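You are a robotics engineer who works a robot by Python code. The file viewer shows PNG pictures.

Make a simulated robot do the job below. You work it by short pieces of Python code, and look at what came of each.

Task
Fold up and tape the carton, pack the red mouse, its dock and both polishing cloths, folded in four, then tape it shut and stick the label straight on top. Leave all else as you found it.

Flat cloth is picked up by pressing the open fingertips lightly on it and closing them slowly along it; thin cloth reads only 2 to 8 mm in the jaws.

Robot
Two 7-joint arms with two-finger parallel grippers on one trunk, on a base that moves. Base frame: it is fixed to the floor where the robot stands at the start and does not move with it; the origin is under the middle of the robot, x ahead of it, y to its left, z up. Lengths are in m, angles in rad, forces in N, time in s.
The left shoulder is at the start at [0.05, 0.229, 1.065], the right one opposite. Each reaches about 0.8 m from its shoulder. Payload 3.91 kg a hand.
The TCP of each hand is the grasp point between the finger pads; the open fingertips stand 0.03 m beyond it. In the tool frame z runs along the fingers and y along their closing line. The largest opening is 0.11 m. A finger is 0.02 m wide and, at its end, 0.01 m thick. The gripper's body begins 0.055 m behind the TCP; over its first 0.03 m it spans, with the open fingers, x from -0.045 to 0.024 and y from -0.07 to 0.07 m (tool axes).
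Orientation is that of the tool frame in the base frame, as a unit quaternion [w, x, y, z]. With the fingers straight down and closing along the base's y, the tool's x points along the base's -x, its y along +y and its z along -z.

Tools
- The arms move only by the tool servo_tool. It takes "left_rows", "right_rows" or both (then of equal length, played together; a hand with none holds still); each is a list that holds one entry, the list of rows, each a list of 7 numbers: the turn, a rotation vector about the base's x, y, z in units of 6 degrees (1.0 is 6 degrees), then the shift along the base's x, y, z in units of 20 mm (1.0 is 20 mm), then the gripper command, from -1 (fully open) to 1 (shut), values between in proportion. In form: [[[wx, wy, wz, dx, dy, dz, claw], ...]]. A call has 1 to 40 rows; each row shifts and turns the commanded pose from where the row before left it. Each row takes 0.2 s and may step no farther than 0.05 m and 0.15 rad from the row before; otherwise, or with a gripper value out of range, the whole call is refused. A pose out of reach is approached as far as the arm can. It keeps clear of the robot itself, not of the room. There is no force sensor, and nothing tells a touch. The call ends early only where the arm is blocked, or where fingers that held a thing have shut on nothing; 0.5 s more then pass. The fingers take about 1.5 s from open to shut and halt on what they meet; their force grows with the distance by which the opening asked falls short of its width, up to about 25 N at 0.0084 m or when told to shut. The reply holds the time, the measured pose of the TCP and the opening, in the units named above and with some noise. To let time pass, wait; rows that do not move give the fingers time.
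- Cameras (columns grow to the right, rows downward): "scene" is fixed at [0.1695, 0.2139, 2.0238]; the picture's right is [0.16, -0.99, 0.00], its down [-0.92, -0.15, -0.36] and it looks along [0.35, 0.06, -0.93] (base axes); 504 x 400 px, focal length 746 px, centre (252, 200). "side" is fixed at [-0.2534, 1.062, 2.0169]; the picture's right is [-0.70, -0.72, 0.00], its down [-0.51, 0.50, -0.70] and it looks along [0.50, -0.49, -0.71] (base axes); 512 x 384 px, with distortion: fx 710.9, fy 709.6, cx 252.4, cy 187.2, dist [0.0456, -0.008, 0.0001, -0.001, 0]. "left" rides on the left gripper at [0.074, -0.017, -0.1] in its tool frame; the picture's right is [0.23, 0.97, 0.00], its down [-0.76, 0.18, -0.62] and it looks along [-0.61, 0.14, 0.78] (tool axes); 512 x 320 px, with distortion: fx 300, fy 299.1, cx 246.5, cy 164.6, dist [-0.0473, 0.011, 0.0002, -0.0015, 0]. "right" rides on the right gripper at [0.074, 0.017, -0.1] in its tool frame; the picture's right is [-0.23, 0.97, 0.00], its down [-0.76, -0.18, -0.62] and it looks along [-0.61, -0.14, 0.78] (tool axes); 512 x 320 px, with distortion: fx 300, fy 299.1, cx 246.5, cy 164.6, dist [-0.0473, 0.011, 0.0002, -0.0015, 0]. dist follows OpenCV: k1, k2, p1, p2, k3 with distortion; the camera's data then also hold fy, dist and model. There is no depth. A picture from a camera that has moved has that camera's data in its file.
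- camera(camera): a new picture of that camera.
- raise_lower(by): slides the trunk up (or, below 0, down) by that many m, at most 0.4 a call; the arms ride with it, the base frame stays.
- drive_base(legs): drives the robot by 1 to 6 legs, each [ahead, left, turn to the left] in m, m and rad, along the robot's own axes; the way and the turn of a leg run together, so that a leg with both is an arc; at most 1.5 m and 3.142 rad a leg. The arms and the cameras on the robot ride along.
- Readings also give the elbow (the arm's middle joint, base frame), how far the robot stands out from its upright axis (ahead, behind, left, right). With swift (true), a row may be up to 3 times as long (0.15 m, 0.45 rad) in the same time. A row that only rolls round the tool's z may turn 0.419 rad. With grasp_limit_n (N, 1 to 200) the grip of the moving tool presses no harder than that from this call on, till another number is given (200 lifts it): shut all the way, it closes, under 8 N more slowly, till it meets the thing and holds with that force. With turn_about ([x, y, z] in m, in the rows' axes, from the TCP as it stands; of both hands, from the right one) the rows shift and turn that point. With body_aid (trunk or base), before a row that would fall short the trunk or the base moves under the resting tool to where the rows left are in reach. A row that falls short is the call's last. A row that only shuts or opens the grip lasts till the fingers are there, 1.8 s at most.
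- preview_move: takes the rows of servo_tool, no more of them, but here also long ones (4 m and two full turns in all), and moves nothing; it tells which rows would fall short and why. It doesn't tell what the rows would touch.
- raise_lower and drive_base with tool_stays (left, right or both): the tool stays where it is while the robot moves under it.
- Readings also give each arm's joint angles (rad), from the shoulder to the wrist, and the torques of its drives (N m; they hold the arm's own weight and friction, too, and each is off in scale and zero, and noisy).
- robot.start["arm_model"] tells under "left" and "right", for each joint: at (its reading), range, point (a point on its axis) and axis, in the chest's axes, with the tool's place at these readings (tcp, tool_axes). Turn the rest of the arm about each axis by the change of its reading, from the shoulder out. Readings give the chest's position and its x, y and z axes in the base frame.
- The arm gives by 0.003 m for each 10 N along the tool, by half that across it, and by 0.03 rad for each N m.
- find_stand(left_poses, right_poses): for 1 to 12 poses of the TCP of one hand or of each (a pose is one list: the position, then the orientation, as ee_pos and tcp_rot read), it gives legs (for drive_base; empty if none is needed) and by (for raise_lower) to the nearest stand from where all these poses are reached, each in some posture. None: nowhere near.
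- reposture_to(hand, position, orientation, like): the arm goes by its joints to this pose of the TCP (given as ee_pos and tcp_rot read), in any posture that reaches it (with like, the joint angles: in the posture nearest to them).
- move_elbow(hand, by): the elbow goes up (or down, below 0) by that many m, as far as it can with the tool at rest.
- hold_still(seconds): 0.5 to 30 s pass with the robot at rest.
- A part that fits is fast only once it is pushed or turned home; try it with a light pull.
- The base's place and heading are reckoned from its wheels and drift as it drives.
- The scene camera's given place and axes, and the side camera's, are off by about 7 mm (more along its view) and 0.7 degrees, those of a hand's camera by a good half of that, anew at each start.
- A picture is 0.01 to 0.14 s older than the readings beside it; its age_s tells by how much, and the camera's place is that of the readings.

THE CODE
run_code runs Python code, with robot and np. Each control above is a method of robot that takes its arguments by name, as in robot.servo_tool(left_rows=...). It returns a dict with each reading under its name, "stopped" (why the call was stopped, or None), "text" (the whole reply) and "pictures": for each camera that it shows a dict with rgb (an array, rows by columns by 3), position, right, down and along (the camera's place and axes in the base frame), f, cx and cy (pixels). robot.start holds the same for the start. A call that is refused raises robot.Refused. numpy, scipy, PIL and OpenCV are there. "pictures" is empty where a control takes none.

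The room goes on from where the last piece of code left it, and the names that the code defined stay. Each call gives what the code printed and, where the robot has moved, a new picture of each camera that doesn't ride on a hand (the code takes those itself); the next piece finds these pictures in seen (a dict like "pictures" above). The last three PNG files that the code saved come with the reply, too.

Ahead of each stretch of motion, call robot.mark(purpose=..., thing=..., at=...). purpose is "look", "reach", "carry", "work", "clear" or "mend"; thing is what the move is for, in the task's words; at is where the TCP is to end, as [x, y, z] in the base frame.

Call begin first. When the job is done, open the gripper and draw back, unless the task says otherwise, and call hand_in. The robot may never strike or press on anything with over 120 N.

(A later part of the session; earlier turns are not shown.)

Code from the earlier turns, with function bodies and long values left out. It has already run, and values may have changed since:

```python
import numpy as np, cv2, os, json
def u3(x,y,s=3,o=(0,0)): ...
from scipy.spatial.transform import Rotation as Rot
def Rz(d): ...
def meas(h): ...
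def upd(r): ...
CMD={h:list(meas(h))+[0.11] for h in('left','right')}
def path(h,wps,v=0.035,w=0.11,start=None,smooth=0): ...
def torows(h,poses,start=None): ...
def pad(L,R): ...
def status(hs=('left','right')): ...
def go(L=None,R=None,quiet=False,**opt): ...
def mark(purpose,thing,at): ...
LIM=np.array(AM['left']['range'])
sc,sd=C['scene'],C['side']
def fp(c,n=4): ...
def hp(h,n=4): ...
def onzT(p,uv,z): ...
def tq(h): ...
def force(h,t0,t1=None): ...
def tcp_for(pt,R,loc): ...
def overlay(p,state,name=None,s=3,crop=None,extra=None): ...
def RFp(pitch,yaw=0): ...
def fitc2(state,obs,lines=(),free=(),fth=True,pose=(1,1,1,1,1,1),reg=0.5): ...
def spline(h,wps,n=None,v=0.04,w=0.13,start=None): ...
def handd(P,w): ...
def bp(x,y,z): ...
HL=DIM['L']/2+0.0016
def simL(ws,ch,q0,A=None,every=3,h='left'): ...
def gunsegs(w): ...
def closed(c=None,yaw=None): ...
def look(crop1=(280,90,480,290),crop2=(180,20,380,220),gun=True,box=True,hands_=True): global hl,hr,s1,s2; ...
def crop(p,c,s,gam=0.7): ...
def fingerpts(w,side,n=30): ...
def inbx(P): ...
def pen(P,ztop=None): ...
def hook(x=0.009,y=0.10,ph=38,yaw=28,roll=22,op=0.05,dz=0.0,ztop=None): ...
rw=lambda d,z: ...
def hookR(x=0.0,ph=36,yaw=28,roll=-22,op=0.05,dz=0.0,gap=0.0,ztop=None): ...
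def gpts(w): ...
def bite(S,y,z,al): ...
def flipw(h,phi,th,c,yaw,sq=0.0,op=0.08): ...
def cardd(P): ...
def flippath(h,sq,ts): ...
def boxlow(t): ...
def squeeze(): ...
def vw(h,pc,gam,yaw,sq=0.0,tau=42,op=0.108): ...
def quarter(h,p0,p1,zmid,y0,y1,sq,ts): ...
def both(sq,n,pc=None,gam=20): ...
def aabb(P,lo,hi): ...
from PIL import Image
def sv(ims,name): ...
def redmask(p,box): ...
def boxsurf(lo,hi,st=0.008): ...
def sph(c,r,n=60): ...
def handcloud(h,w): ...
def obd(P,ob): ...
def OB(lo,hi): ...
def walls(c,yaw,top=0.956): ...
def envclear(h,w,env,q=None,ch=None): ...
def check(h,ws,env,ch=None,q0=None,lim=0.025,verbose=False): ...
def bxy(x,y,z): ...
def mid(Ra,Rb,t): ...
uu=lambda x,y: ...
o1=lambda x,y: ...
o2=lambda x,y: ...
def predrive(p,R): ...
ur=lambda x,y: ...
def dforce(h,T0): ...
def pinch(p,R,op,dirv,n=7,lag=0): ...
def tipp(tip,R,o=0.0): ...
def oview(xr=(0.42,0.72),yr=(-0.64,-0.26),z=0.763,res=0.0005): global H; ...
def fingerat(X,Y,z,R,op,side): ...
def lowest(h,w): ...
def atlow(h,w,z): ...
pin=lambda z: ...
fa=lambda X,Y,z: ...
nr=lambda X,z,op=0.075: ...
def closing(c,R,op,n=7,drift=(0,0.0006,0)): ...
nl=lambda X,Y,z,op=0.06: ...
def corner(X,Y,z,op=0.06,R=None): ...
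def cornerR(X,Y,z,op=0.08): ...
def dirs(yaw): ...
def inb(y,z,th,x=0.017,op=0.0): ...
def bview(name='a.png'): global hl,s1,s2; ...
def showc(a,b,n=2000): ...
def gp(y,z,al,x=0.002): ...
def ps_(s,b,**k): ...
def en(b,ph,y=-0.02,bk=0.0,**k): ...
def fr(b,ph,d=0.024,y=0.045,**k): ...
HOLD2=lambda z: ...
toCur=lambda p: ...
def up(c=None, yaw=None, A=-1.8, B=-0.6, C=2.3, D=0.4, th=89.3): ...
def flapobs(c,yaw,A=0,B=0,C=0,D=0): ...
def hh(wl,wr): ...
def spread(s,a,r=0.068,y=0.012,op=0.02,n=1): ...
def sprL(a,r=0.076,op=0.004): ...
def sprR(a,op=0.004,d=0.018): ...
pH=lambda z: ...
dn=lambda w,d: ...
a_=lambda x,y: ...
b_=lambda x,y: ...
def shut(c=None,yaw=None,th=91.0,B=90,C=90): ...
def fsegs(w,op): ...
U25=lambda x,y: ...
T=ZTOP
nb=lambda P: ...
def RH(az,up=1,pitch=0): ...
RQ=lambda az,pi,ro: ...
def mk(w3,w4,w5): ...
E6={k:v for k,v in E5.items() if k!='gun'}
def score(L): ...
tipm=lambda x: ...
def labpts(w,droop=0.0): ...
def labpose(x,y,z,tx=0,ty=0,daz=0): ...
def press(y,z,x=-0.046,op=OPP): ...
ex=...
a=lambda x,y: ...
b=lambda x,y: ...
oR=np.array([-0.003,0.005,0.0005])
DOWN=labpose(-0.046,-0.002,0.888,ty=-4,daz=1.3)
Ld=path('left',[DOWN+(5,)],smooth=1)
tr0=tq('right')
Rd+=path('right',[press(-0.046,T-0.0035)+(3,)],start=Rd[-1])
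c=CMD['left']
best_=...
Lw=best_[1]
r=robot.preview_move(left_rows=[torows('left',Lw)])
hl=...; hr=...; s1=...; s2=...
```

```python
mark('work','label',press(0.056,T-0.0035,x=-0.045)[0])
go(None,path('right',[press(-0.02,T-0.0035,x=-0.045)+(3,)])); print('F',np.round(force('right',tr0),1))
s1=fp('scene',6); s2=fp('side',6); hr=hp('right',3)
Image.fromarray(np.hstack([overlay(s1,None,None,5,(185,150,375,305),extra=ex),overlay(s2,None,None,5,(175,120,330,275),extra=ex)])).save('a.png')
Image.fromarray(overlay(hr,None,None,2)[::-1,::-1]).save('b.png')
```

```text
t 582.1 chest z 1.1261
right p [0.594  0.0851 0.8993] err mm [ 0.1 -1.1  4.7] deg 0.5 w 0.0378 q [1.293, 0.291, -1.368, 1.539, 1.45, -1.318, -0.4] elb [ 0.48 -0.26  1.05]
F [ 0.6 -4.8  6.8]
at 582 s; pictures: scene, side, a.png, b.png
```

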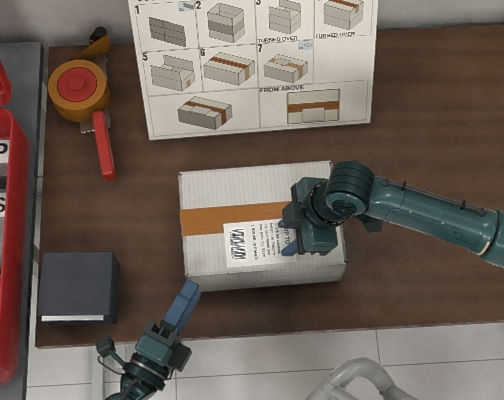

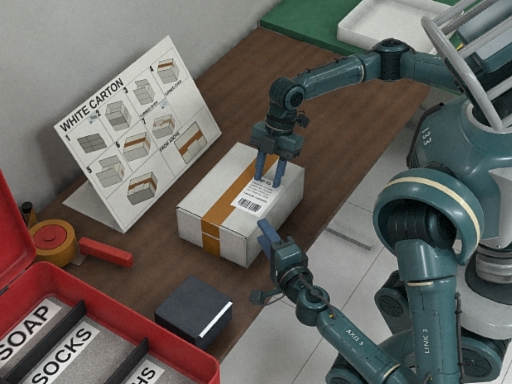

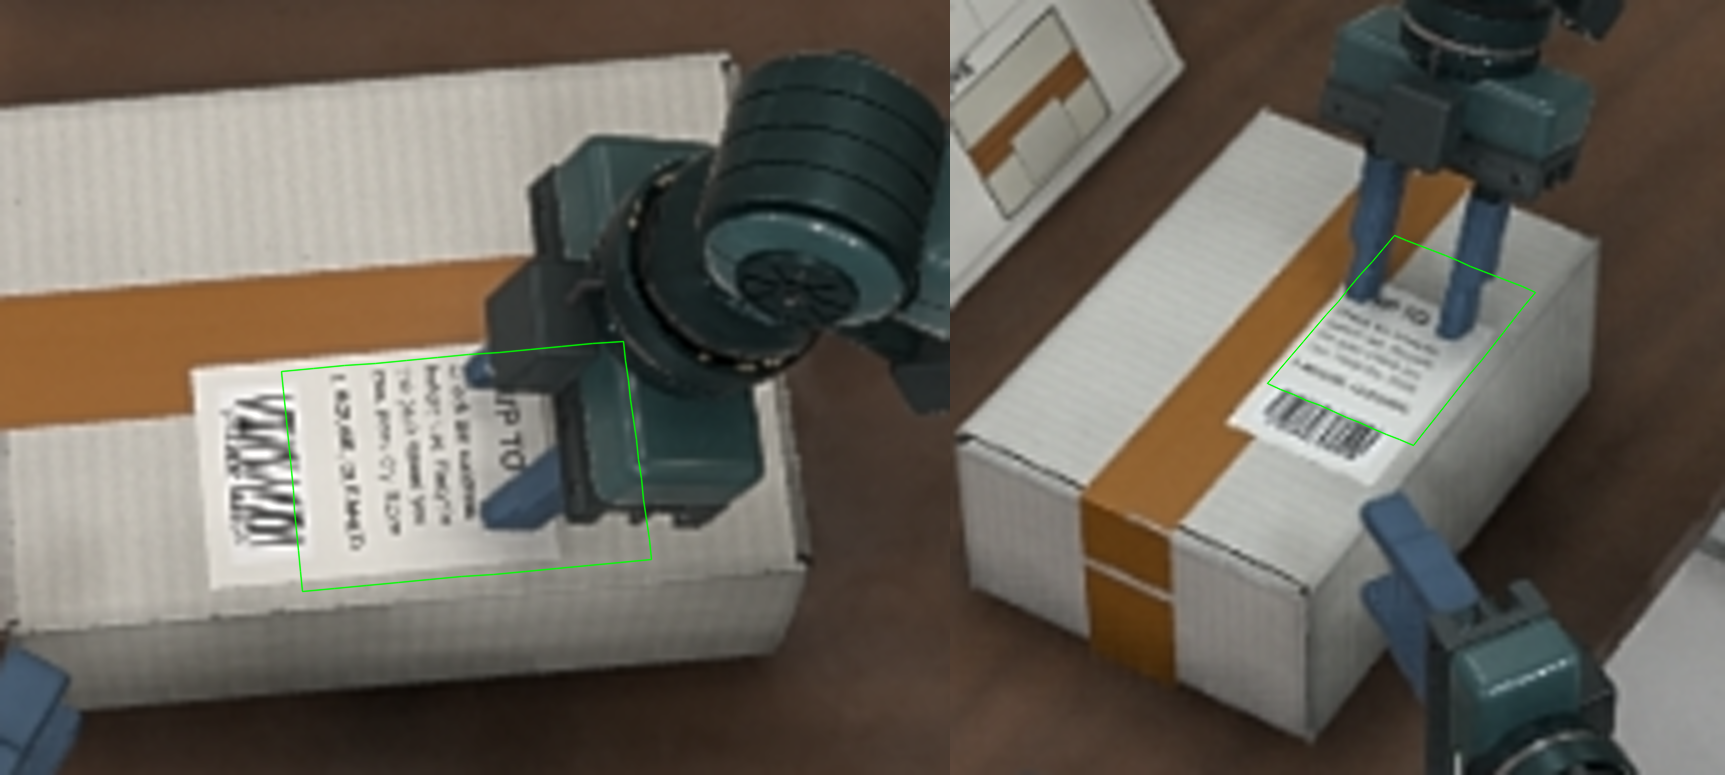

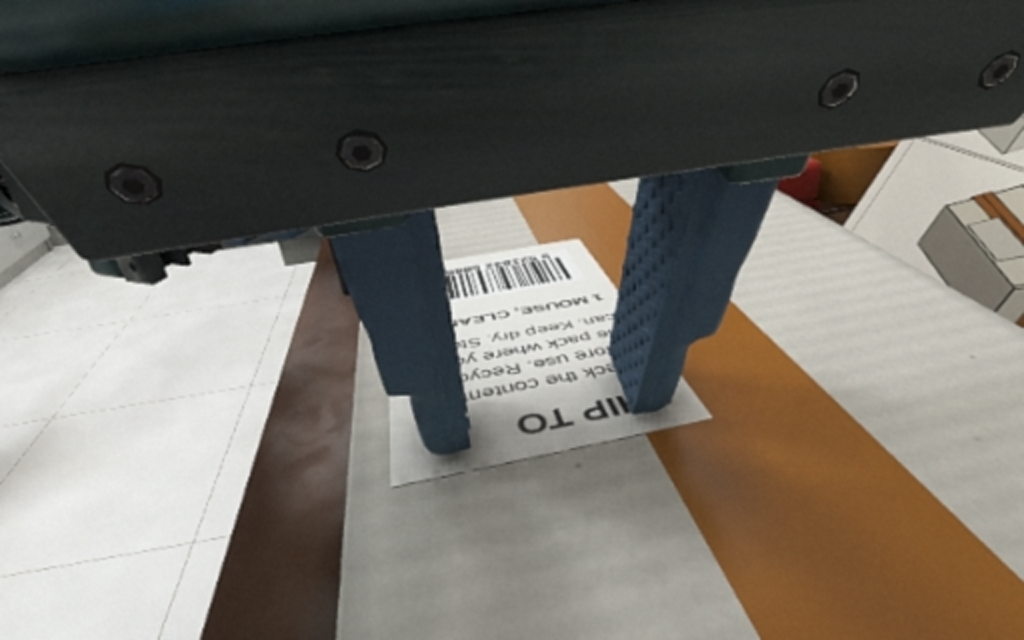

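```python
s1=fp('scene',8); s2=fp('side',8)
Image.fromarray(np.hstack([crop(s1,(165,150,365,305),5,0.9),crop(s2,(165,130,320,285),5,0.9)])).save('a.png')
a=lambda x,y:u3(x,y,5,(185,150)); b=lambda x,y:u3(x-950,y,5,(175,120))
obs=[(s1,'B+Dh',a(727,53)),(s1,'C+Dh',a(806,567)),(s1,'C-Dh',a(772,653)),(s1,'C+Ah',a(12,634)),(s2,'B+Ah',b(959,431)),(s2,'B+Dh',b(1265,109)),(s2,'C+Dh',b(1597,238)),(s2,'C+Ah',b(1312,594)),(s2,'B-Ah',b(972,586)),(s2,'C-Dh',b(1590,390)),(s2,'C-Ah',b(1311,741))]
stt=fitc2(shut(th=91.5),obs,[],pose=(1,1,0,0,0,1))
cB=stt[0].copy(); yawB=float(Rot.from_matrix(stt[1]).as_euler('xyz',degrees=True)[2])+0.4; sy=Rz(yawB)@np.array([0,1.,0]); sx=Rz(yawB)@np.array([1.,0,0])
for nm,uv in(('label BL',(191,370)),('label BR',(212,589)),('label TR',(558,560))): print(nm,np.round(inbx(onzT(s1,a(*uv),T+0.0005)),4))
w=meas('right'); print('right tips',np.round(inbx(w[0]+oR+w[1]@[0.01,0,0.03]),4))
E6['box']=(cB+[0,0,0.001],Rz(yawB),np.array([0.0925,HL,0.0535]))
oL2=np.array([0.0,0.004,0.001])
def brace(az,pi,ro,gap=0.0,x=-0.05,z=0.847,op=0.0):
    R=RQ(az,pi,ro); w=(bp(x,HL+0.03,z+0.02),R,op); P=inbx(np.vstack([fingerpts(w,1),fingerpts(w,-1)])+oL2); k=np.argmin(P[:,1])
    return (w[0]+Rz(yawB)@np.array([x-P[k,0],HL+gap-P[k,1],z-P[k,2]]),R,op)
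c=CMD['left']
for az,pi,ro in((-45,35,90),(-45,45,90),(-45,45,60),(-50,50,30)):
    B=brace(az,pi,ro,z=0.85); 
    Lb=spline('left',[(c[0]+[0.005,0.04,0.008],mid(c[1],B[1],0.35),0.025),(B[0]+0.025*sy+[-0.01,0,0.008],B[1],0.004),B],v=0.025)
    print(az,pi,ro,np.round(B[0],3),[round(float(max(pen(fingerpts(w,1)+oL2),pen(fingerpts(w,-1)+oL2))),3) for w in Lb]); Q=check('left',Lb,E6,lim=0.05)
```

```text
c [0.6356 0.1378 0.8125] rot [0.  0.  1.9] th 91.2 {'A+': 90.0, 'B+': 90.0, 'C+': 90.0, 'D+': 90.0, 'A-': 90.0, 'B-': 90.0, 'C-': 90.0, 'D-': 90.0} res [1.7 1.2 1.3 1.9 0.8 0.5 0.3 1.9 1.8 1.  0.9] lines []
label BL [-0.0074  0.0641  0.8675]
label BR [-0.0831  0.0629  0.8675]
label TR [-0.0833 -0.0498  0.8675]
right tips [-0.0465 -0.0437  0.8683]
-45 35 90 [0.566 0.293 0.858] [-0.022, -0.031, -0.023, -0.024, -0.024, -0.023, 0.0]
left 7 rows; margin 0.03 err 0.0002 end q [-1.12  1.91  0.45  2.05  1.43  0.07 -1.64] elb [0.28 0.55 1.16] {'disp': (0.0022, 'body', 5), 'box': (-0.004, 'fing', 6)}
-45 45 90 [0.567 0.291 0.863] [-0.022, -0.029, -0.029, -0.025, -0.023, -0.023, -0.023, 0.0]
left 8 rows; margin 0.03 err 0.0002 end q [-1.1   1.93  0.54  2.07 -1.76  0.2   1.63] elb [0.28 0.55 1.17] {'disp': (0.0229, 'body', 4), 'box': (-0.004, 'fing', 7)}
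-45 45 60 [0.561 0.288 0.861] [-0.023, -0.026, -0.031, -0.024, -0.024, -0.024, -0.025, -0.023, 0.0]
left 9 rows; margin 0.03 err 0.0002 end q [-1.12  1.91  0.57  2.09  1.29 -0.22 -0.92] elb [0.28 0.55 1.16] {'disp': (0.0269, 'body', 6), 'box': (-0.004, 'fing', 8)}
-50 50 30 [0.577 0.29  0.87 ] [-0.023, -0.024, -0.029, -0.03, -0.023, -0.022, -0.023, -0.025, -0.025, -0.024, 0.0]
left 11 rows; margin 0.03 err 0.0001 end q [-1.12  1.97  0.64  2.01  1.73 -0.35 -0.82] elb [0.3  0.55 1.17] {'disp': (0.0372, 'cam', 0), 'box': (-0.004, 'fing', 10)}
at 582 s; pictures: a.png
```

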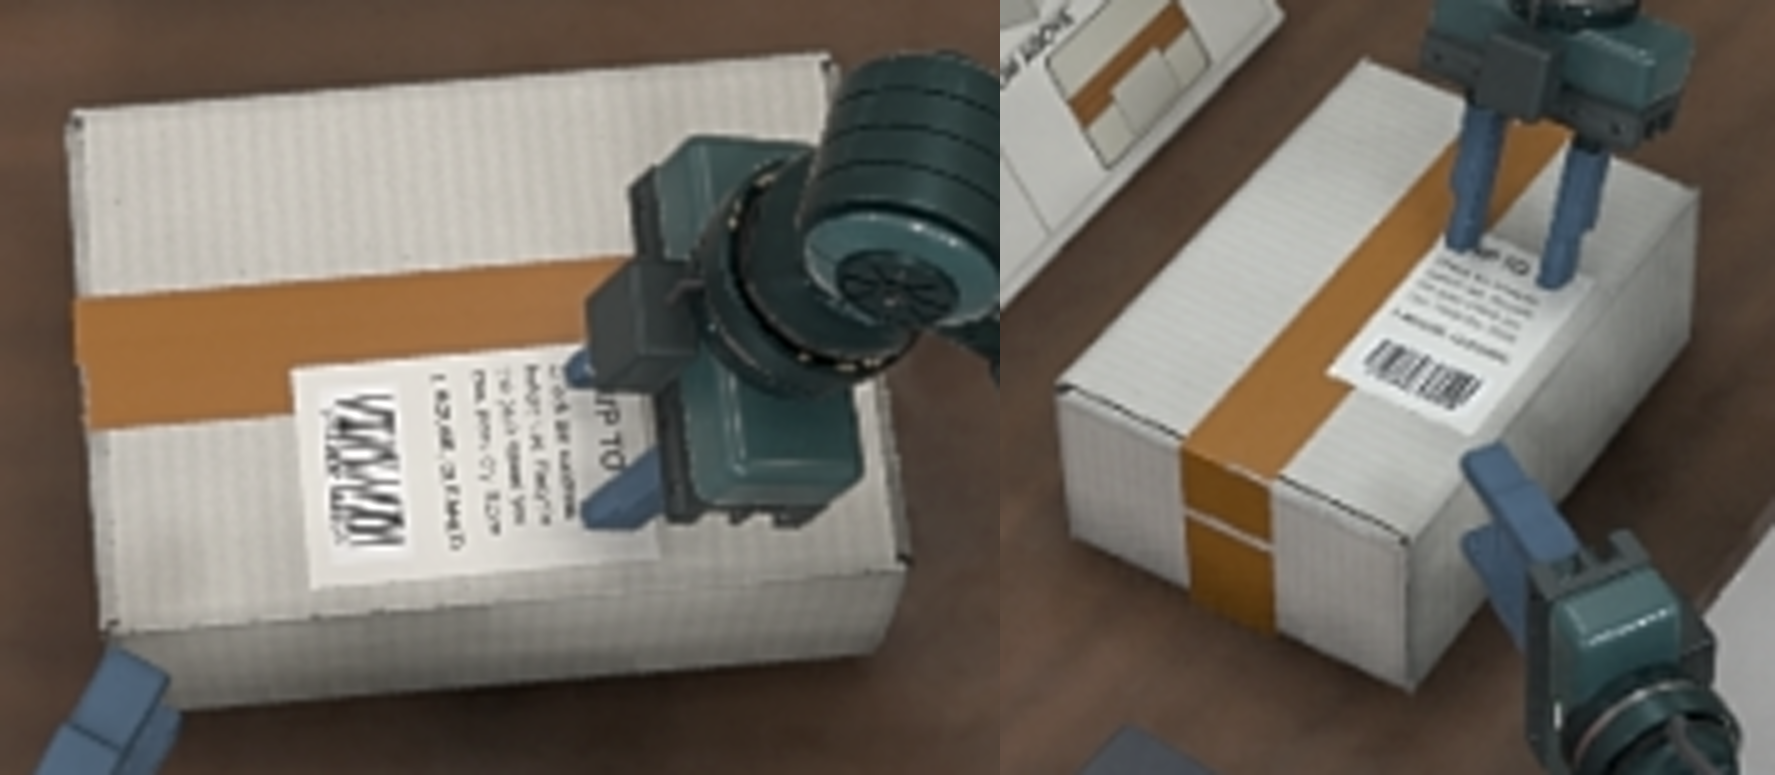

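```python
c=CMD['left']
def brace2(az,op=0.08,x=-0.05,z=0.889,gap=0.0):
    R=RH(az,1); w=(bp(x,HL+0.03,z),R,op); P=inbx(fingerpts(w,-1)+oL2); k=np.argmin(P[:,1])
    return (w[0]+Rz(yawB)@np.array([x-P[k,0],HL+gap-P[k,1],0]),R,op)
for az in(-30,-22,-15):
    B=brace2(az,gap=0.001)
    Lb=spline('left',[(c[0]+[0.008,0.045,0.0],mid(c[1],B[1],0.5),0.055),(B[0]+0.016*sy+[-0.012,0,0],B[1],0.08),B],v=0.02)
    print(az,np.round(B[0],3),[round(float(max(pen(fingerpts(w,1)+oL2),pen(fingerpts(w,-1)+oL2))),3) for w in Lb]); Q=check('left',Lb,E6,lim=0.05)
    r=robot.preview_move(left_rows=[torows('left',Lb)]); print(r['text'][:200])
def press(y,z,x=-0.045,op=0.046,pi=80):
    R=Rz(yawB)@RFp(pi,90); return (tcp_for(bp(x,y,z)-oR,R,[0.01,0,0.03]),R,op)
Rs=path('right',[press(-0.043,T-0.003,op=0.036)+(2,),press(0.056,T-0.003,op=0.036)+(8,)])
check('right',Rs,E6,lim=0.0); print(hh(B,Rs[-1]))
```

```text
-30 [0.559 0.289 0.889] [-0.02, -0.026, -0.02, -0.019, -0.018, -0.017, -0.001]
left 7 rows; margin 0.26 err 0.0001 end q [-0.38  0.68  0.01  2.08 -1.08  0.24  0.14] elb [0.1  0.46 0.89] {'disp': (0.004, 'body', 5), 'box': (-0.003, 'fing', 6)}
every row is in reach
-22 [0.556 0.286 0.889] [-0.02, -0.024, -0.021, -0.02, -0.017, -0.001]
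left 6 rows; margin 0.25 err 0.0000 end q [-0.4   0.74 -0.09  2.15 -1.11 -0.04  0.16] elb [0.1  0.47 0.91] {'disp': (0.0151, 'cam', 4), 'box': (-0.003, 'fing', 5)}
every row is in reach
-15 [0.554 0.282 0.889] [-0.021, -0.023, -0.023, -0.021, -0.017, -0.001]
left 6 rows; margin 0.24 err 0.0001 end q [-0.38  0.78 -0.21  2.19 -1.04 -0.28  0.07] elb [0.11 0.48 0.91] {'disp': (0.0151, 'cam', 4), 'box': (-0.003, 'fing', 5)}
every row is in reach
right 10 rows; margin 0.24 err 0.0000 end q [ 1.39 -0.17 -1.46  1.08  1.41 -1.45 -0.36] elb [ 0.48 -0.12  1.07] {'box': (-0.0039, 'fing', 0)}
0.043
at 582 s; pictures: scene, side
```

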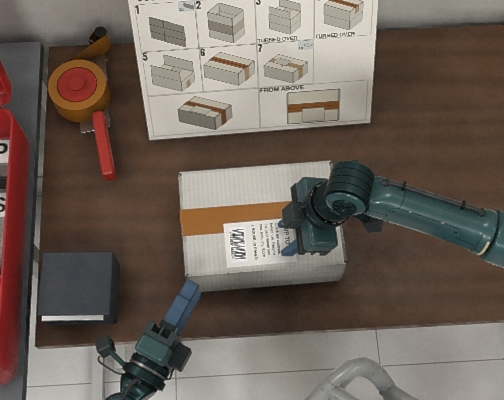

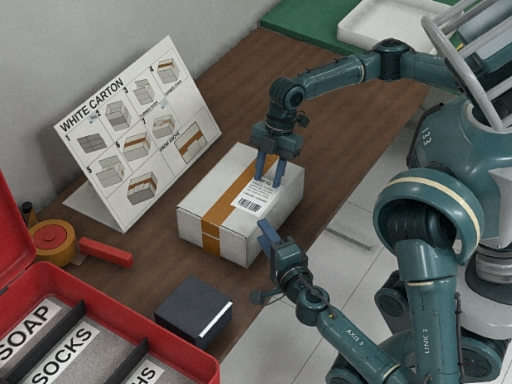

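```python
B=brace2(-22,op=0.088,z=0.893,gap=0.001)
Lb=spline('left',[(c[0]+[0.008,0.043,0.0],mid(c[1],B[1],0.5),0.06),(B[0]+0.015*sy+[-0.012,0,0],B[1],0.086),B],v=0.02); Lb+=[B]
n=len(Lb); cr=tuple(CMD['right'])
Rs=[cr]*(n-3)+path('right',[press(-0.042,T-0.003,op=0.046,pi=78)+(3,),press(0.057,T-0.003,op=0.046,pi=78)+(8,)])
Lb,Rs=pad(Lb,Rs); print([round(float(max(pen(fingerpts(w,1)+oL2),pen(fingerpts(w,-1)+oL2))),3) for w in Lb[:n]])
r=robot.preview_move(left_rows=[torows('left',Lb)],right_rows=[torows('right',Rs)]); print(r['text'][:200])
if 'every row' in r['text']:
    mark('reach','carton',B[0]); go(Lb[:n],Rs[:n]); print('F',np.round(force('right',tr0),1))
    s1=fp('scene',3); s2=fp('side',3); im=np.hstack([crop(s1,(140,150,365,320),4,0.9),crop(s2,(150,130,330,300),4,0.9)])
    mark('work','label',Rs[-1][0]); go(None,Rs[n:]); status(['left']); print('F',np.round(force('right',tr0),1))
    s1=fp('scene',6); s2=fp('side',6); hr=hp('right',3)
    Image.fromarray(np.vstack([im,np.hstack([crop(s1,(140,150,365,320),4,0.9),crop(s2,(150,130,330,300),4,0.9)])])).save('a.png')
    Image.fromarray(overlay(hr,None,None,2)[::-1,::-1]).save('b.png')
```

```text
[-0.019, -0.023, -0.019, -0.018, -0.016, -0.001, -0.001]
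every row is in reach
t 584.2 chest z 1.1261
left p [0.5562 0.2862 0.8922] err mm [ 0.   0.7 -0.8] deg 0.5 w 0.0864 q [-0.396, 0.778, -0.112, 2.157, -1.073, -0.077, 0.141] elb [0.11 0.48 0.91]
right p [0.5951 0.0926 0.8987] err mm [-0.   0.   3.8] deg 0.4 w 0.0455 q [1.363, 0.18, -1.428, 1.445, 1.429, -1.447, -0.354] elb [ 0.49 -0.23  1.07]
F [-1.1 -3.2  7.6]
t 586.2 chest z 1.126
right p [0.59   0.1917 0.8986] err mm [-1.2  0.1  3.7] deg 0.3 w 0.0455 q [1.388, -0.14, -1.449, 1.121, 1.419, -1.424, -0.358] elb [ 0.48 -0.13  1.07]
left p [0.5565 0.2859 0.8924] err mm [ 0.4  0.4 -0.6] deg 0.6 w 0.0864 q [-0.394, 0.784, -0.113, 2.157, -1.072, -0.08, 0.141] elb [0.11 0.48 0.91]
F [ 0.4 -5.1  8.5]
at 586 s; pictures: scene, side, a.png, b.png
```

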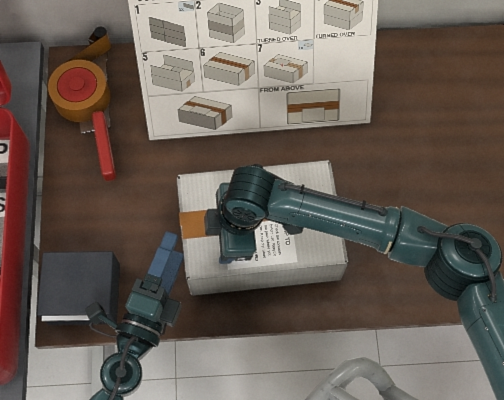

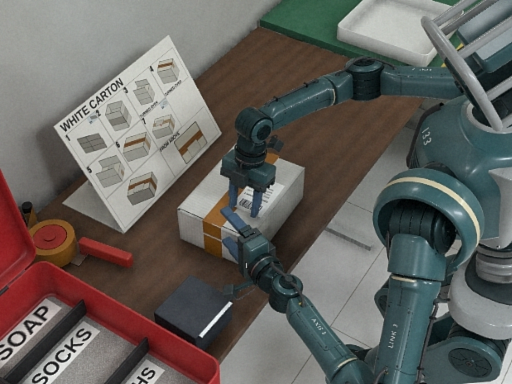

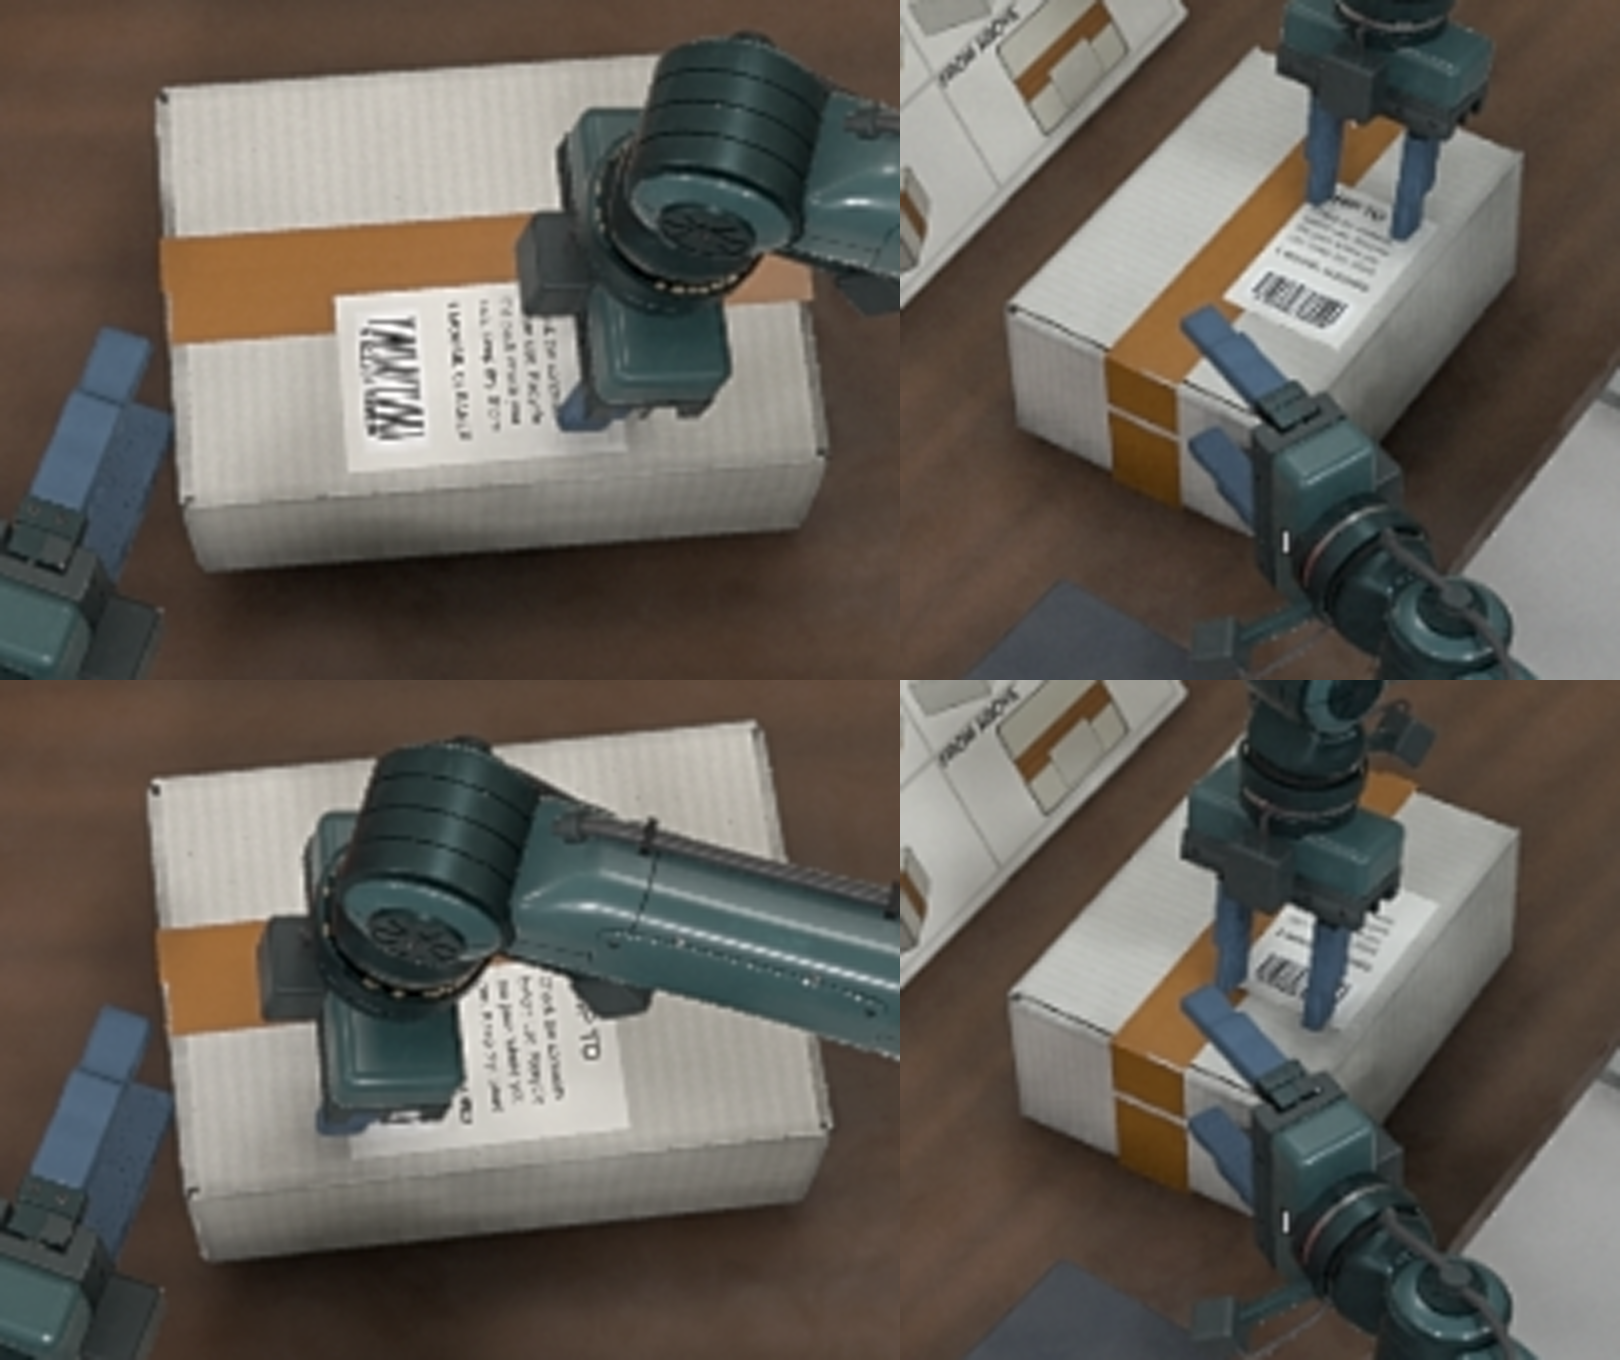

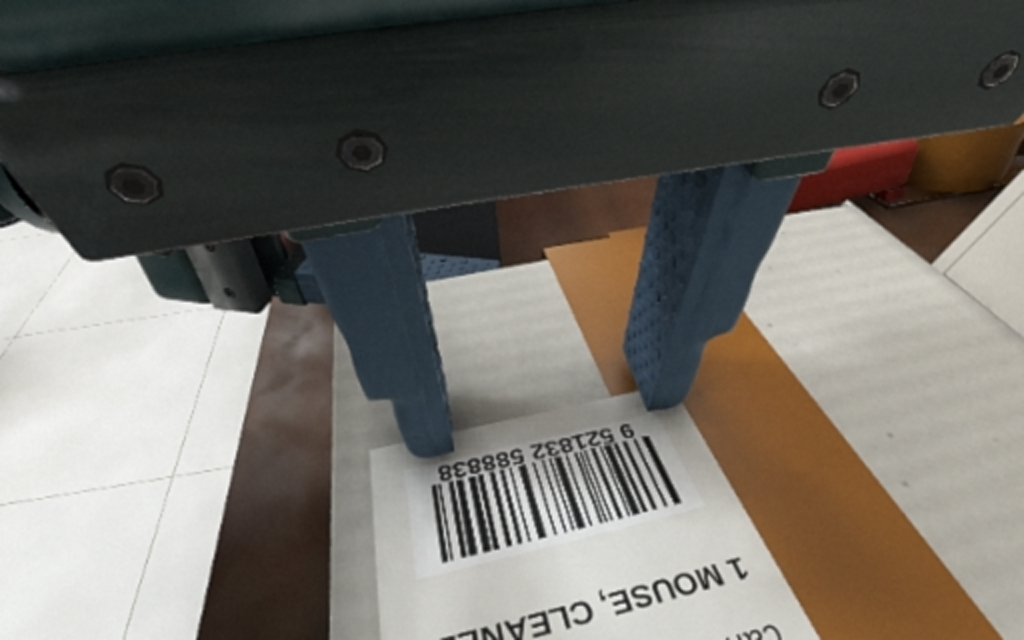

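```python
a=lambda x,y:u3(x,y-680,4,(140,150)); b=lambda x,y:u3(x-900,y-680,4,(150,130))
obs=[(s1,'B+Dh',a(756,721)),(s1,'B+Ah',a(152,780)),(s1,'C+Dh',a(829,1134)),(s1,'C-Dh',a(802,1199)),(s1,'C+Ah',a(191,1198)),(s1,'C-Ah',a(207,1262)),(s2,'B+Ah',b(1011,990)),(s2,'C+Dh',b(1518,829)),(s2,'B-Ah',b(1022,1114)),(s2,'C-Dh',b(1512,950))]
stt=fitc2(shut(th=91.5),obs,[],pose=(1,1,0,0,0,1))
cB=stt[0].copy(); yawB=float(Rot.from_matrix(stt[1]).as_euler('xyz',degrees=True)[2])+0.2; sy=Rz(yawB)@np.array([0,1.,0]); sx=Rz(yawB)@np.array([1.,0,0])
for nm,uv in(('label BR',(352,1158)),('label TR',(629,1127))): print(nm,np.round(inbx(onzT(s1,a(*uv),T+0.0005)),4))
XL=-0.044
Rs=spline('right',[press(0.05,T+0.010,XL,0.04,78),press(0.0,T+0.014,XL,0.018,78),press(-0.043,T+0.008,XL,0.006,78)],v=0.03)
Rs+=path('right',[press(-0.047,T-0.003,XL,0.006,78)+(2,),press(0.057,T-0.003,XL,0.006,78)+(8,)],start=Rs[-1])
r=robot.preview_move(right_rows=[torows('right',Rs)]); print(r['text'][:200])
if 'every row' in r['text']:
    mark('work','label',Rs[-1][0]); go(None,Rs); status(['left']); print('F',np.round(force('right',tr0),1))
    s1=fp('scene',6); s2=fp('side',6); hr=hp('right',3)
    Image.fromarray(np.hstack([crop(s1,(140,150,365,320),4,0.9),crop(s2,(150,130,330,300),4,0.9)])).save('a.png')
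    Image.fromarray(overlay(hr,None,None,2)[::-1,::-1]).save('b.png')
```

```text
c [0.6334 0.1391 0.8125] rot [0.  0.  2.9] th 91.5 {'A+': 90.0, 'B+': 90.0, 'C+': 90.0, 'D+': 90.0, 'A-': 90.0, 'B-': 90.0, 'C-': 90.0, 'D-': 90.0} res [2.5 1.6 1.8 1.9 2.3 2.9 0.7 0.3 1.3 1.1] lines []
label BR [-0.0831  0.0621  0.8675]
label TR [-0.0817 -0.0511  0.8675]
every row is in reach
t 589.4 chest z 1.1264
right p [0.5889 0.192  0.8985] err mm [-0.3 -0.1  3.6] deg 0.5 w 0.0063 q [1.388, -0.136, -1.454, 1.129, 1.422, -1.417, -0.363] elb [ 0.48 -0.13  1.07]
left p [0.5564 0.2859 0.8924] err mm [ 0.3  0.4 -0.6] deg 0.6 w 0.0864 q [-0.394, 0.78, -0.112, 2.155, -1.073, -0.077, 0.141] elb [0.11 0.48 0.91]
F [ 0.1 -5.   7.6]
at 589 s; pictures: scene, side, a.png, b.png
```

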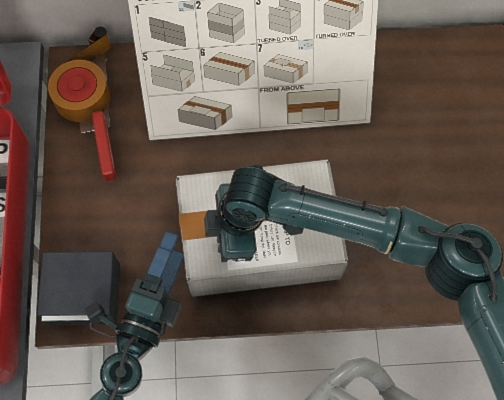

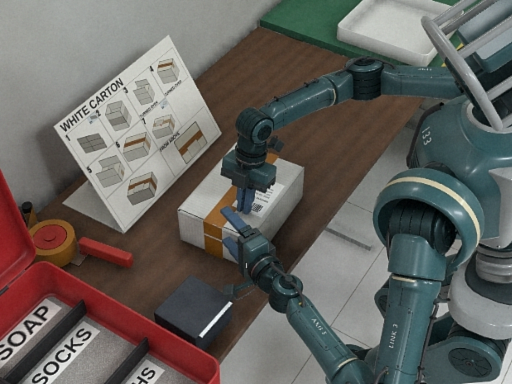

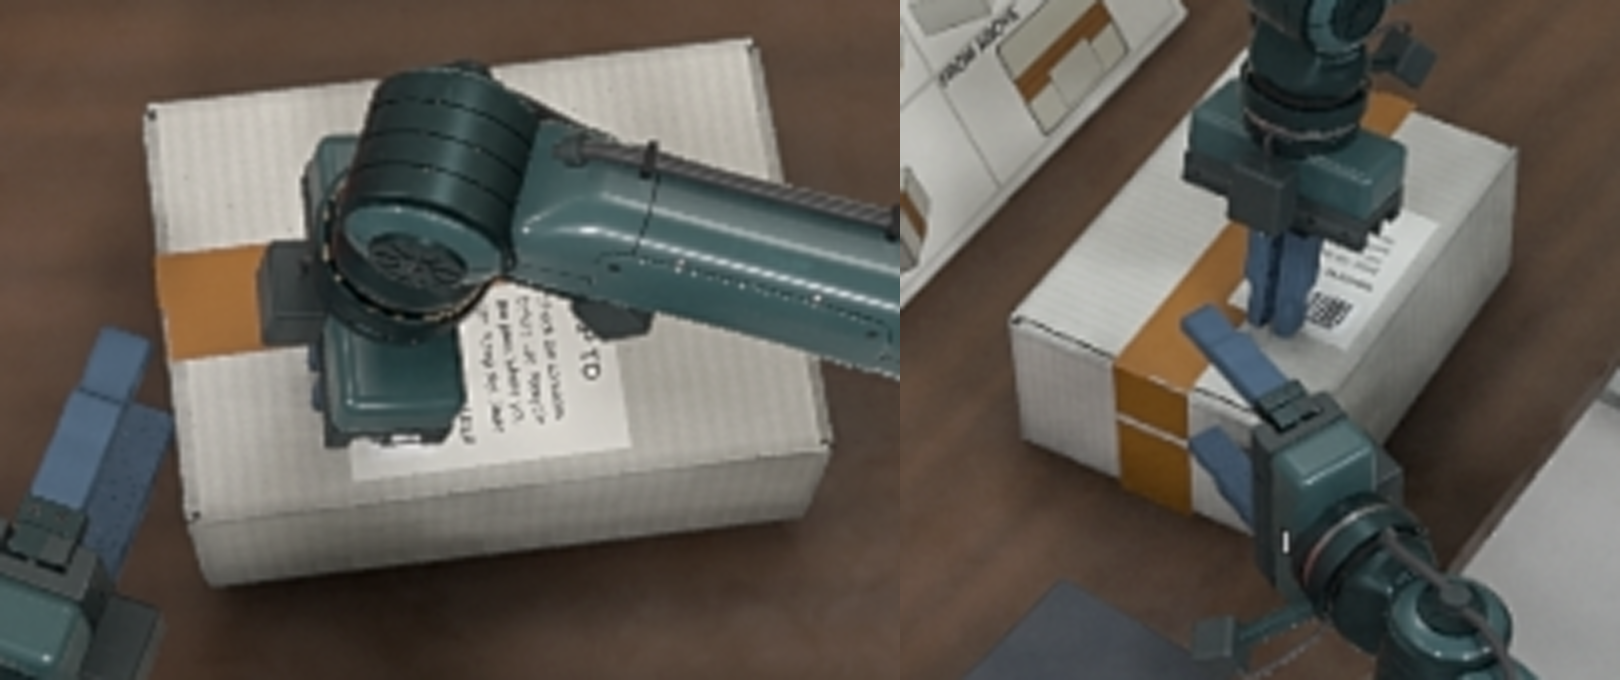

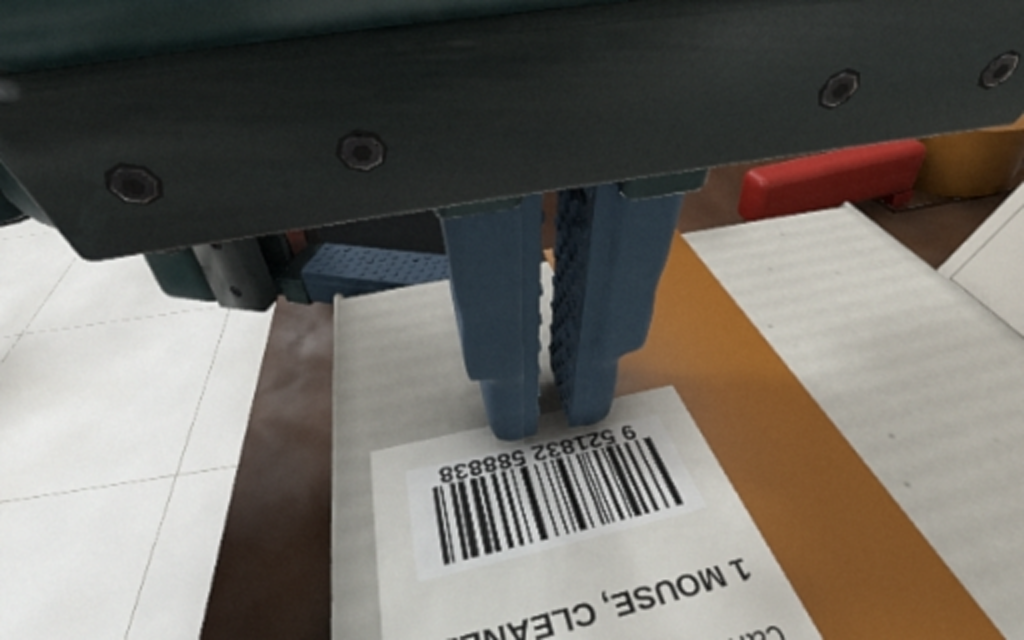

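```python
c=CMD['left']; cr=CMD['right']
Lz=spline('left',[(c[0]+[-0.002,0.018,0.01],c[1],0.088),([0.555,0.37,0.985],c[1],0.09)],n=9)
Re=Rz(yawB)@RFp(66,78)
Rz_=spline('right',[(cr[0]+[0,-0.006,0.025],cr[1],0.015),(cr[0]+[-0.01,-0.12,0.07],mid(cr[1],Re,0.45),0.055),([0.565,-0.10,0.975],Re,0.09)],v=0.036)
Lz,Rz_=pad(Lz,Rz_)
E6['box']=(cB+[0,0,0.001],Rz(yawB),np.array([0.0925,HL,0.0535]))
check('left',Lz[1:],E6,lim=0.06); check('right',Rz_[1:],E6,lim=0.06)
r=robot.preview_move(left_rows=[torows('left',Lz)],right_rows=[torows('right',Rz_)]); print(r['text'][:200])
if 'every row' in r['text']:
    mark('clear','label',Rz_[-1][0]); go(Lz,Rz_)
    s1=fp('scene',10); s2=fp('side',10); hr=hp('right',6); hl=hp('left',4)
    Image.fromarray(np.hstack([crop(s1,(160,145,365,310),5,0.9),crop(s2,(160,125,325,290),5,0.9)])).save('a.png')
    Image.fromarray(overlay(hr,None,None,3)[::-1,::-1]).save('b.png')
```

```text
left 8 rows; margin 0.29 err 0.0000 end q [-0.66  1.02  0.39  2.23 -0.89  0.03  0.35] elb [0.09 0.53 0.99] {'disp': (0.01, 'body', 1), 'box': (0.02, 'fing', 0)}
right 8 rows; margin 0.41 err 0.0001 end q [ 1.31  0.89 -1.18  1.97  1.64 -1.41 -0.36] elb [ 0.39 -0.42  1.08] {'box': (0.0449, 'fing', 0)}
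every row is in reach
t 591.6 chest z 1.1264
left p [0.5555 0.3698 0.9841] err mm [ 0.5 -0.2 -0.9] deg 0.3 w 0.0895 q [-0.651, 1.016, 0.386, 2.229, -0.88, 0.03, 0.328] elb [0.09 0.53 0.99]
right p [ 0.565  -0.0999  0.976 ] err mm [-0.   0.1  1. ] deg 0.7 w 0.0904 q [1.304, 0.892, -1.169, 1.972, 1.639, -1.407, -0.363] elb [ 0.39 -0.42  1.08]
at 592 s; pictures: scene, side, a.png, b.png
```

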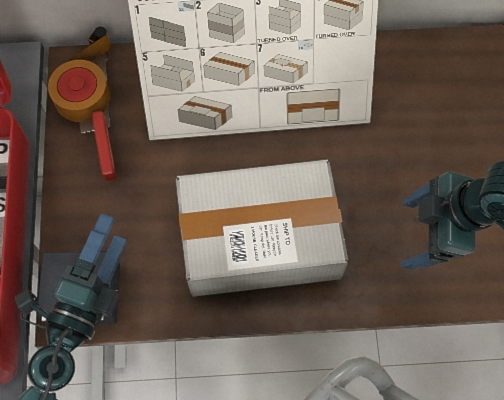

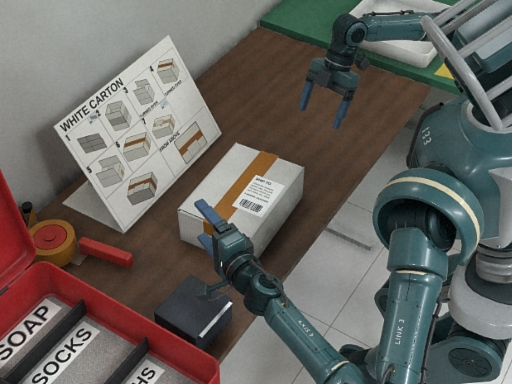

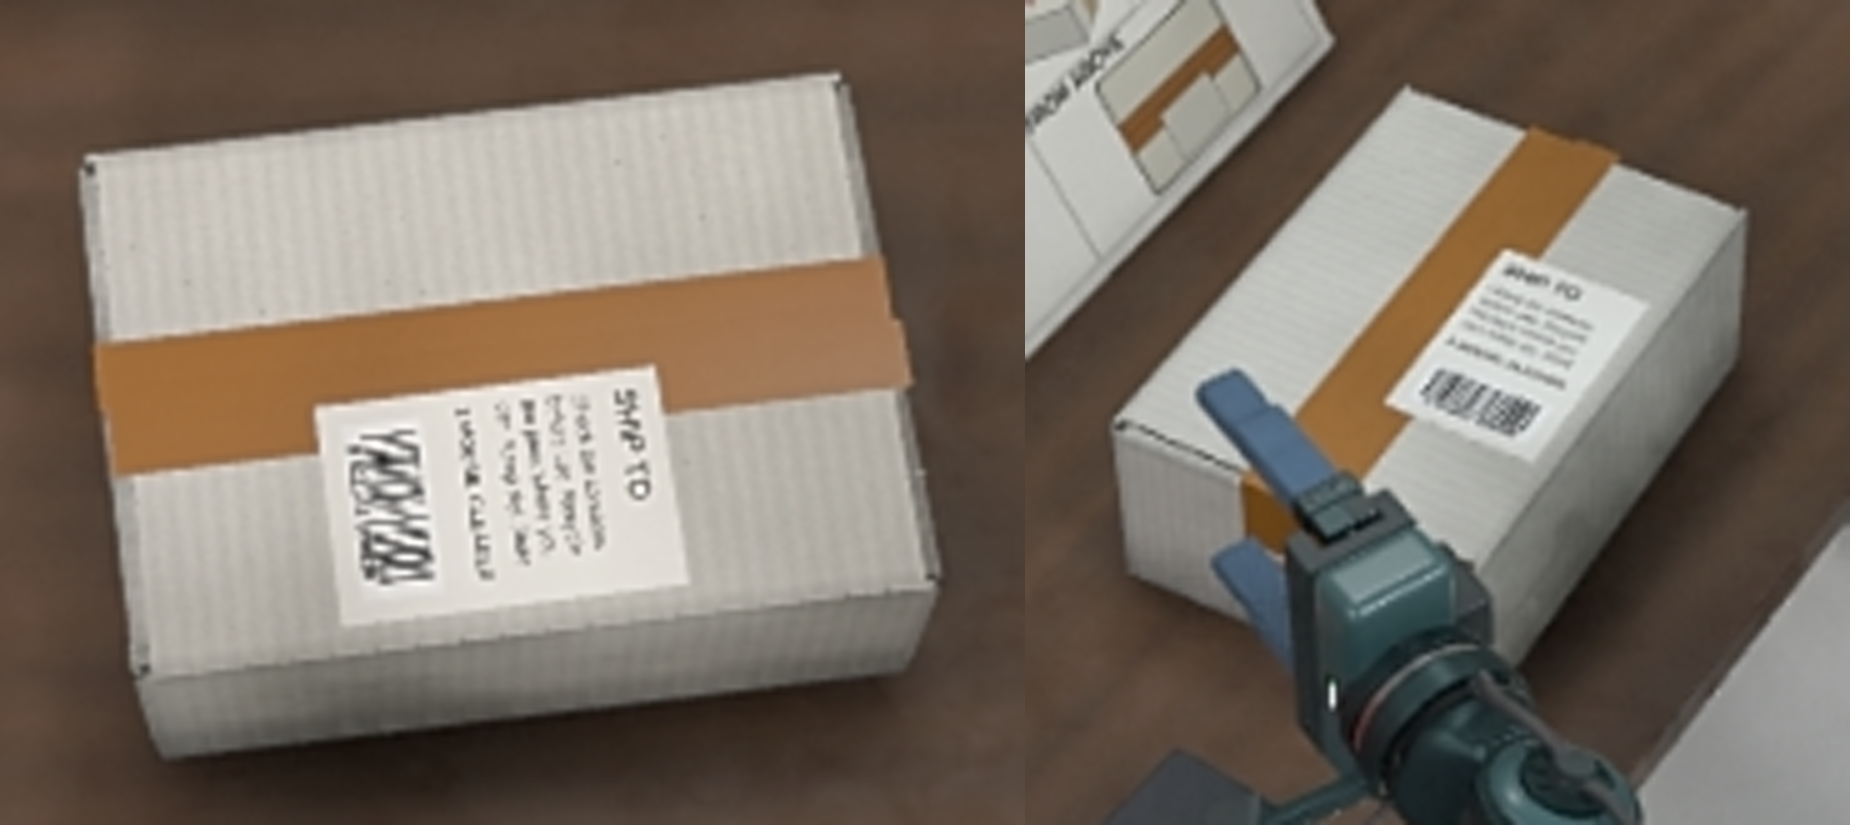

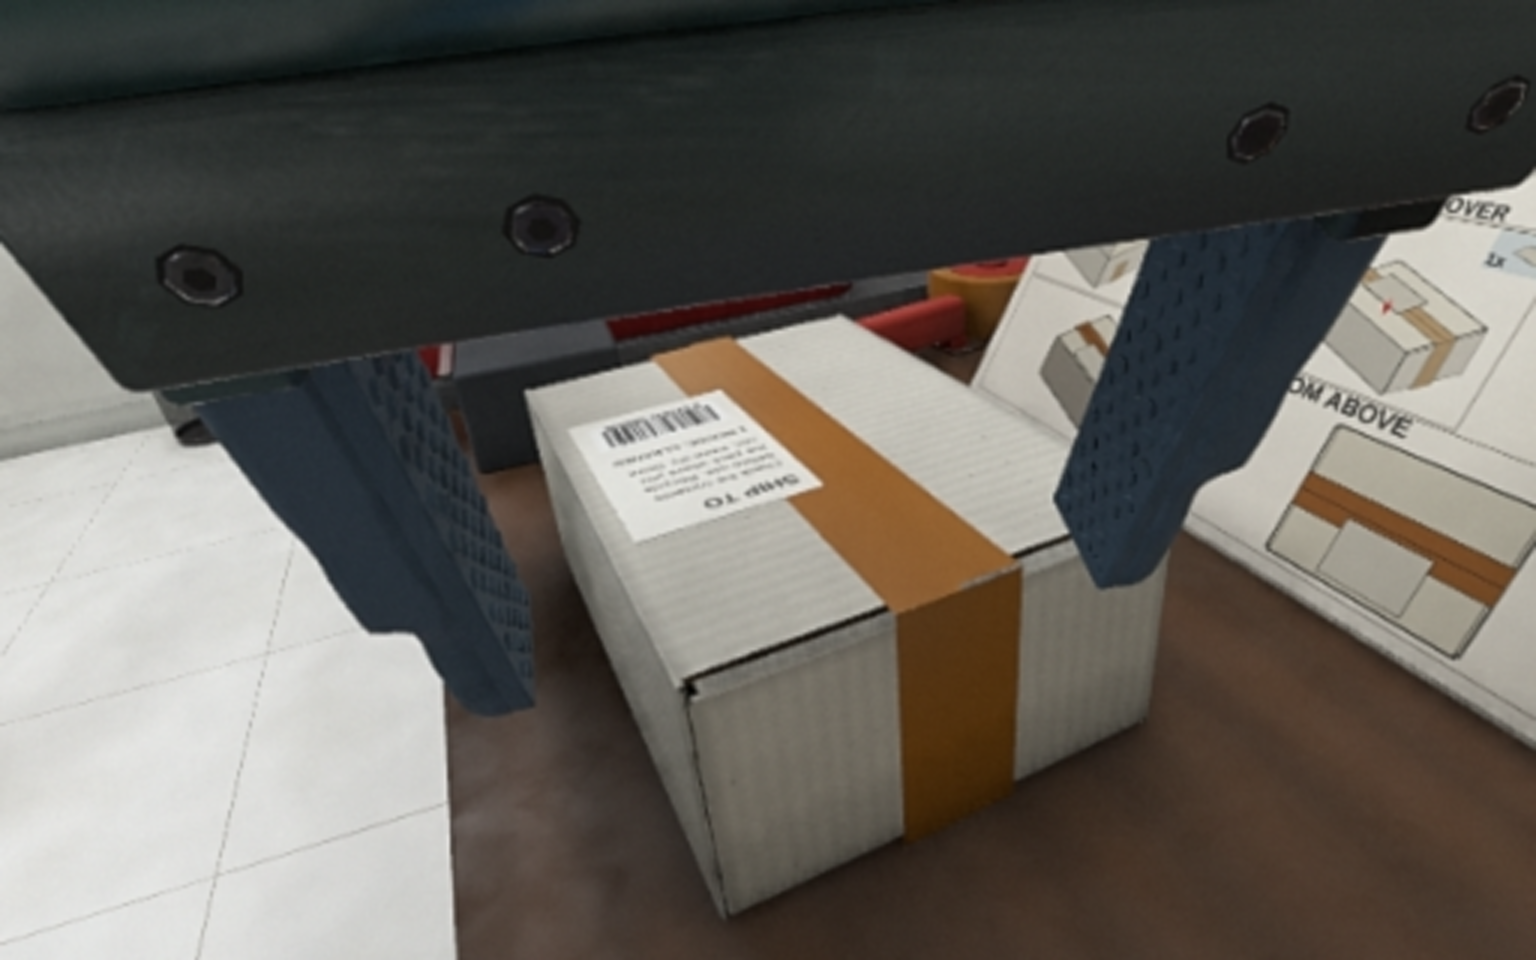

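```python
r=upd(robot.hold_still(seconds=3)); s1=fp('scene',10); s2=fp('side',10)
a=lambda x,y:u3(x,y,5,(160,145)); P=lambda uv:onzT(s1,a(*uv),T)
azm=lambda p,q:np.degrees(np.arctan2(*(P(p)-P(q))[1::-1]))
print('carton far edge %.1f near edge %.1f tape %.1f | label far %.1f near %.1f'%(azm((86,157),(838,73)),azm((140,676),(935,588)),azm((95,346),(881,257)),azm((314,406),(655,366)),azm((341,624),(689,583))))
wl=bp(0,HL,0.8)
Image.fromarray(np.hstack([crop(sc,(0,0,504,400),2,1),crop(s1,(0,0,504,400),2,1)])).save('a.png')
Image.fromarray(np.hstack([crop(sd,(0,0,512,384),2,1),crop(s2,(0,0,512,384),2,1)])).save('b.png')
```

```text
carton far edge 94.2 near edge 93.7 tape 94.1 | label far 94.3 near 94.2
at 595 s; pictures: scene, side
```

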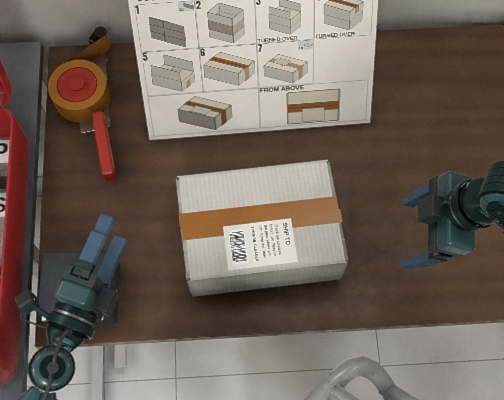

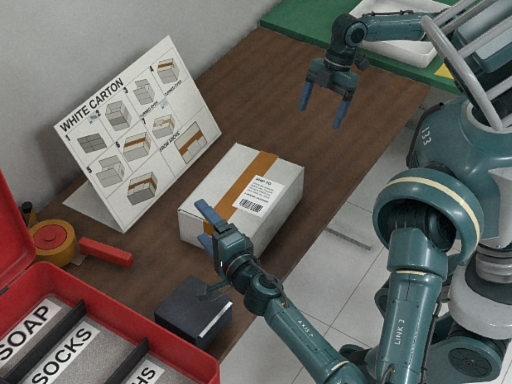

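```python
Image.fromarray(np.hstack([sc['rgb'],s1['rgb']])).resize((1512,600)).save('c.png')
Image.fromarray(np.hstack([sd['rgb'],s2['rgb']])).resize((1536,576)).save('d.png')
```

```text
at 595 s; pictures: c.png, d.png
```

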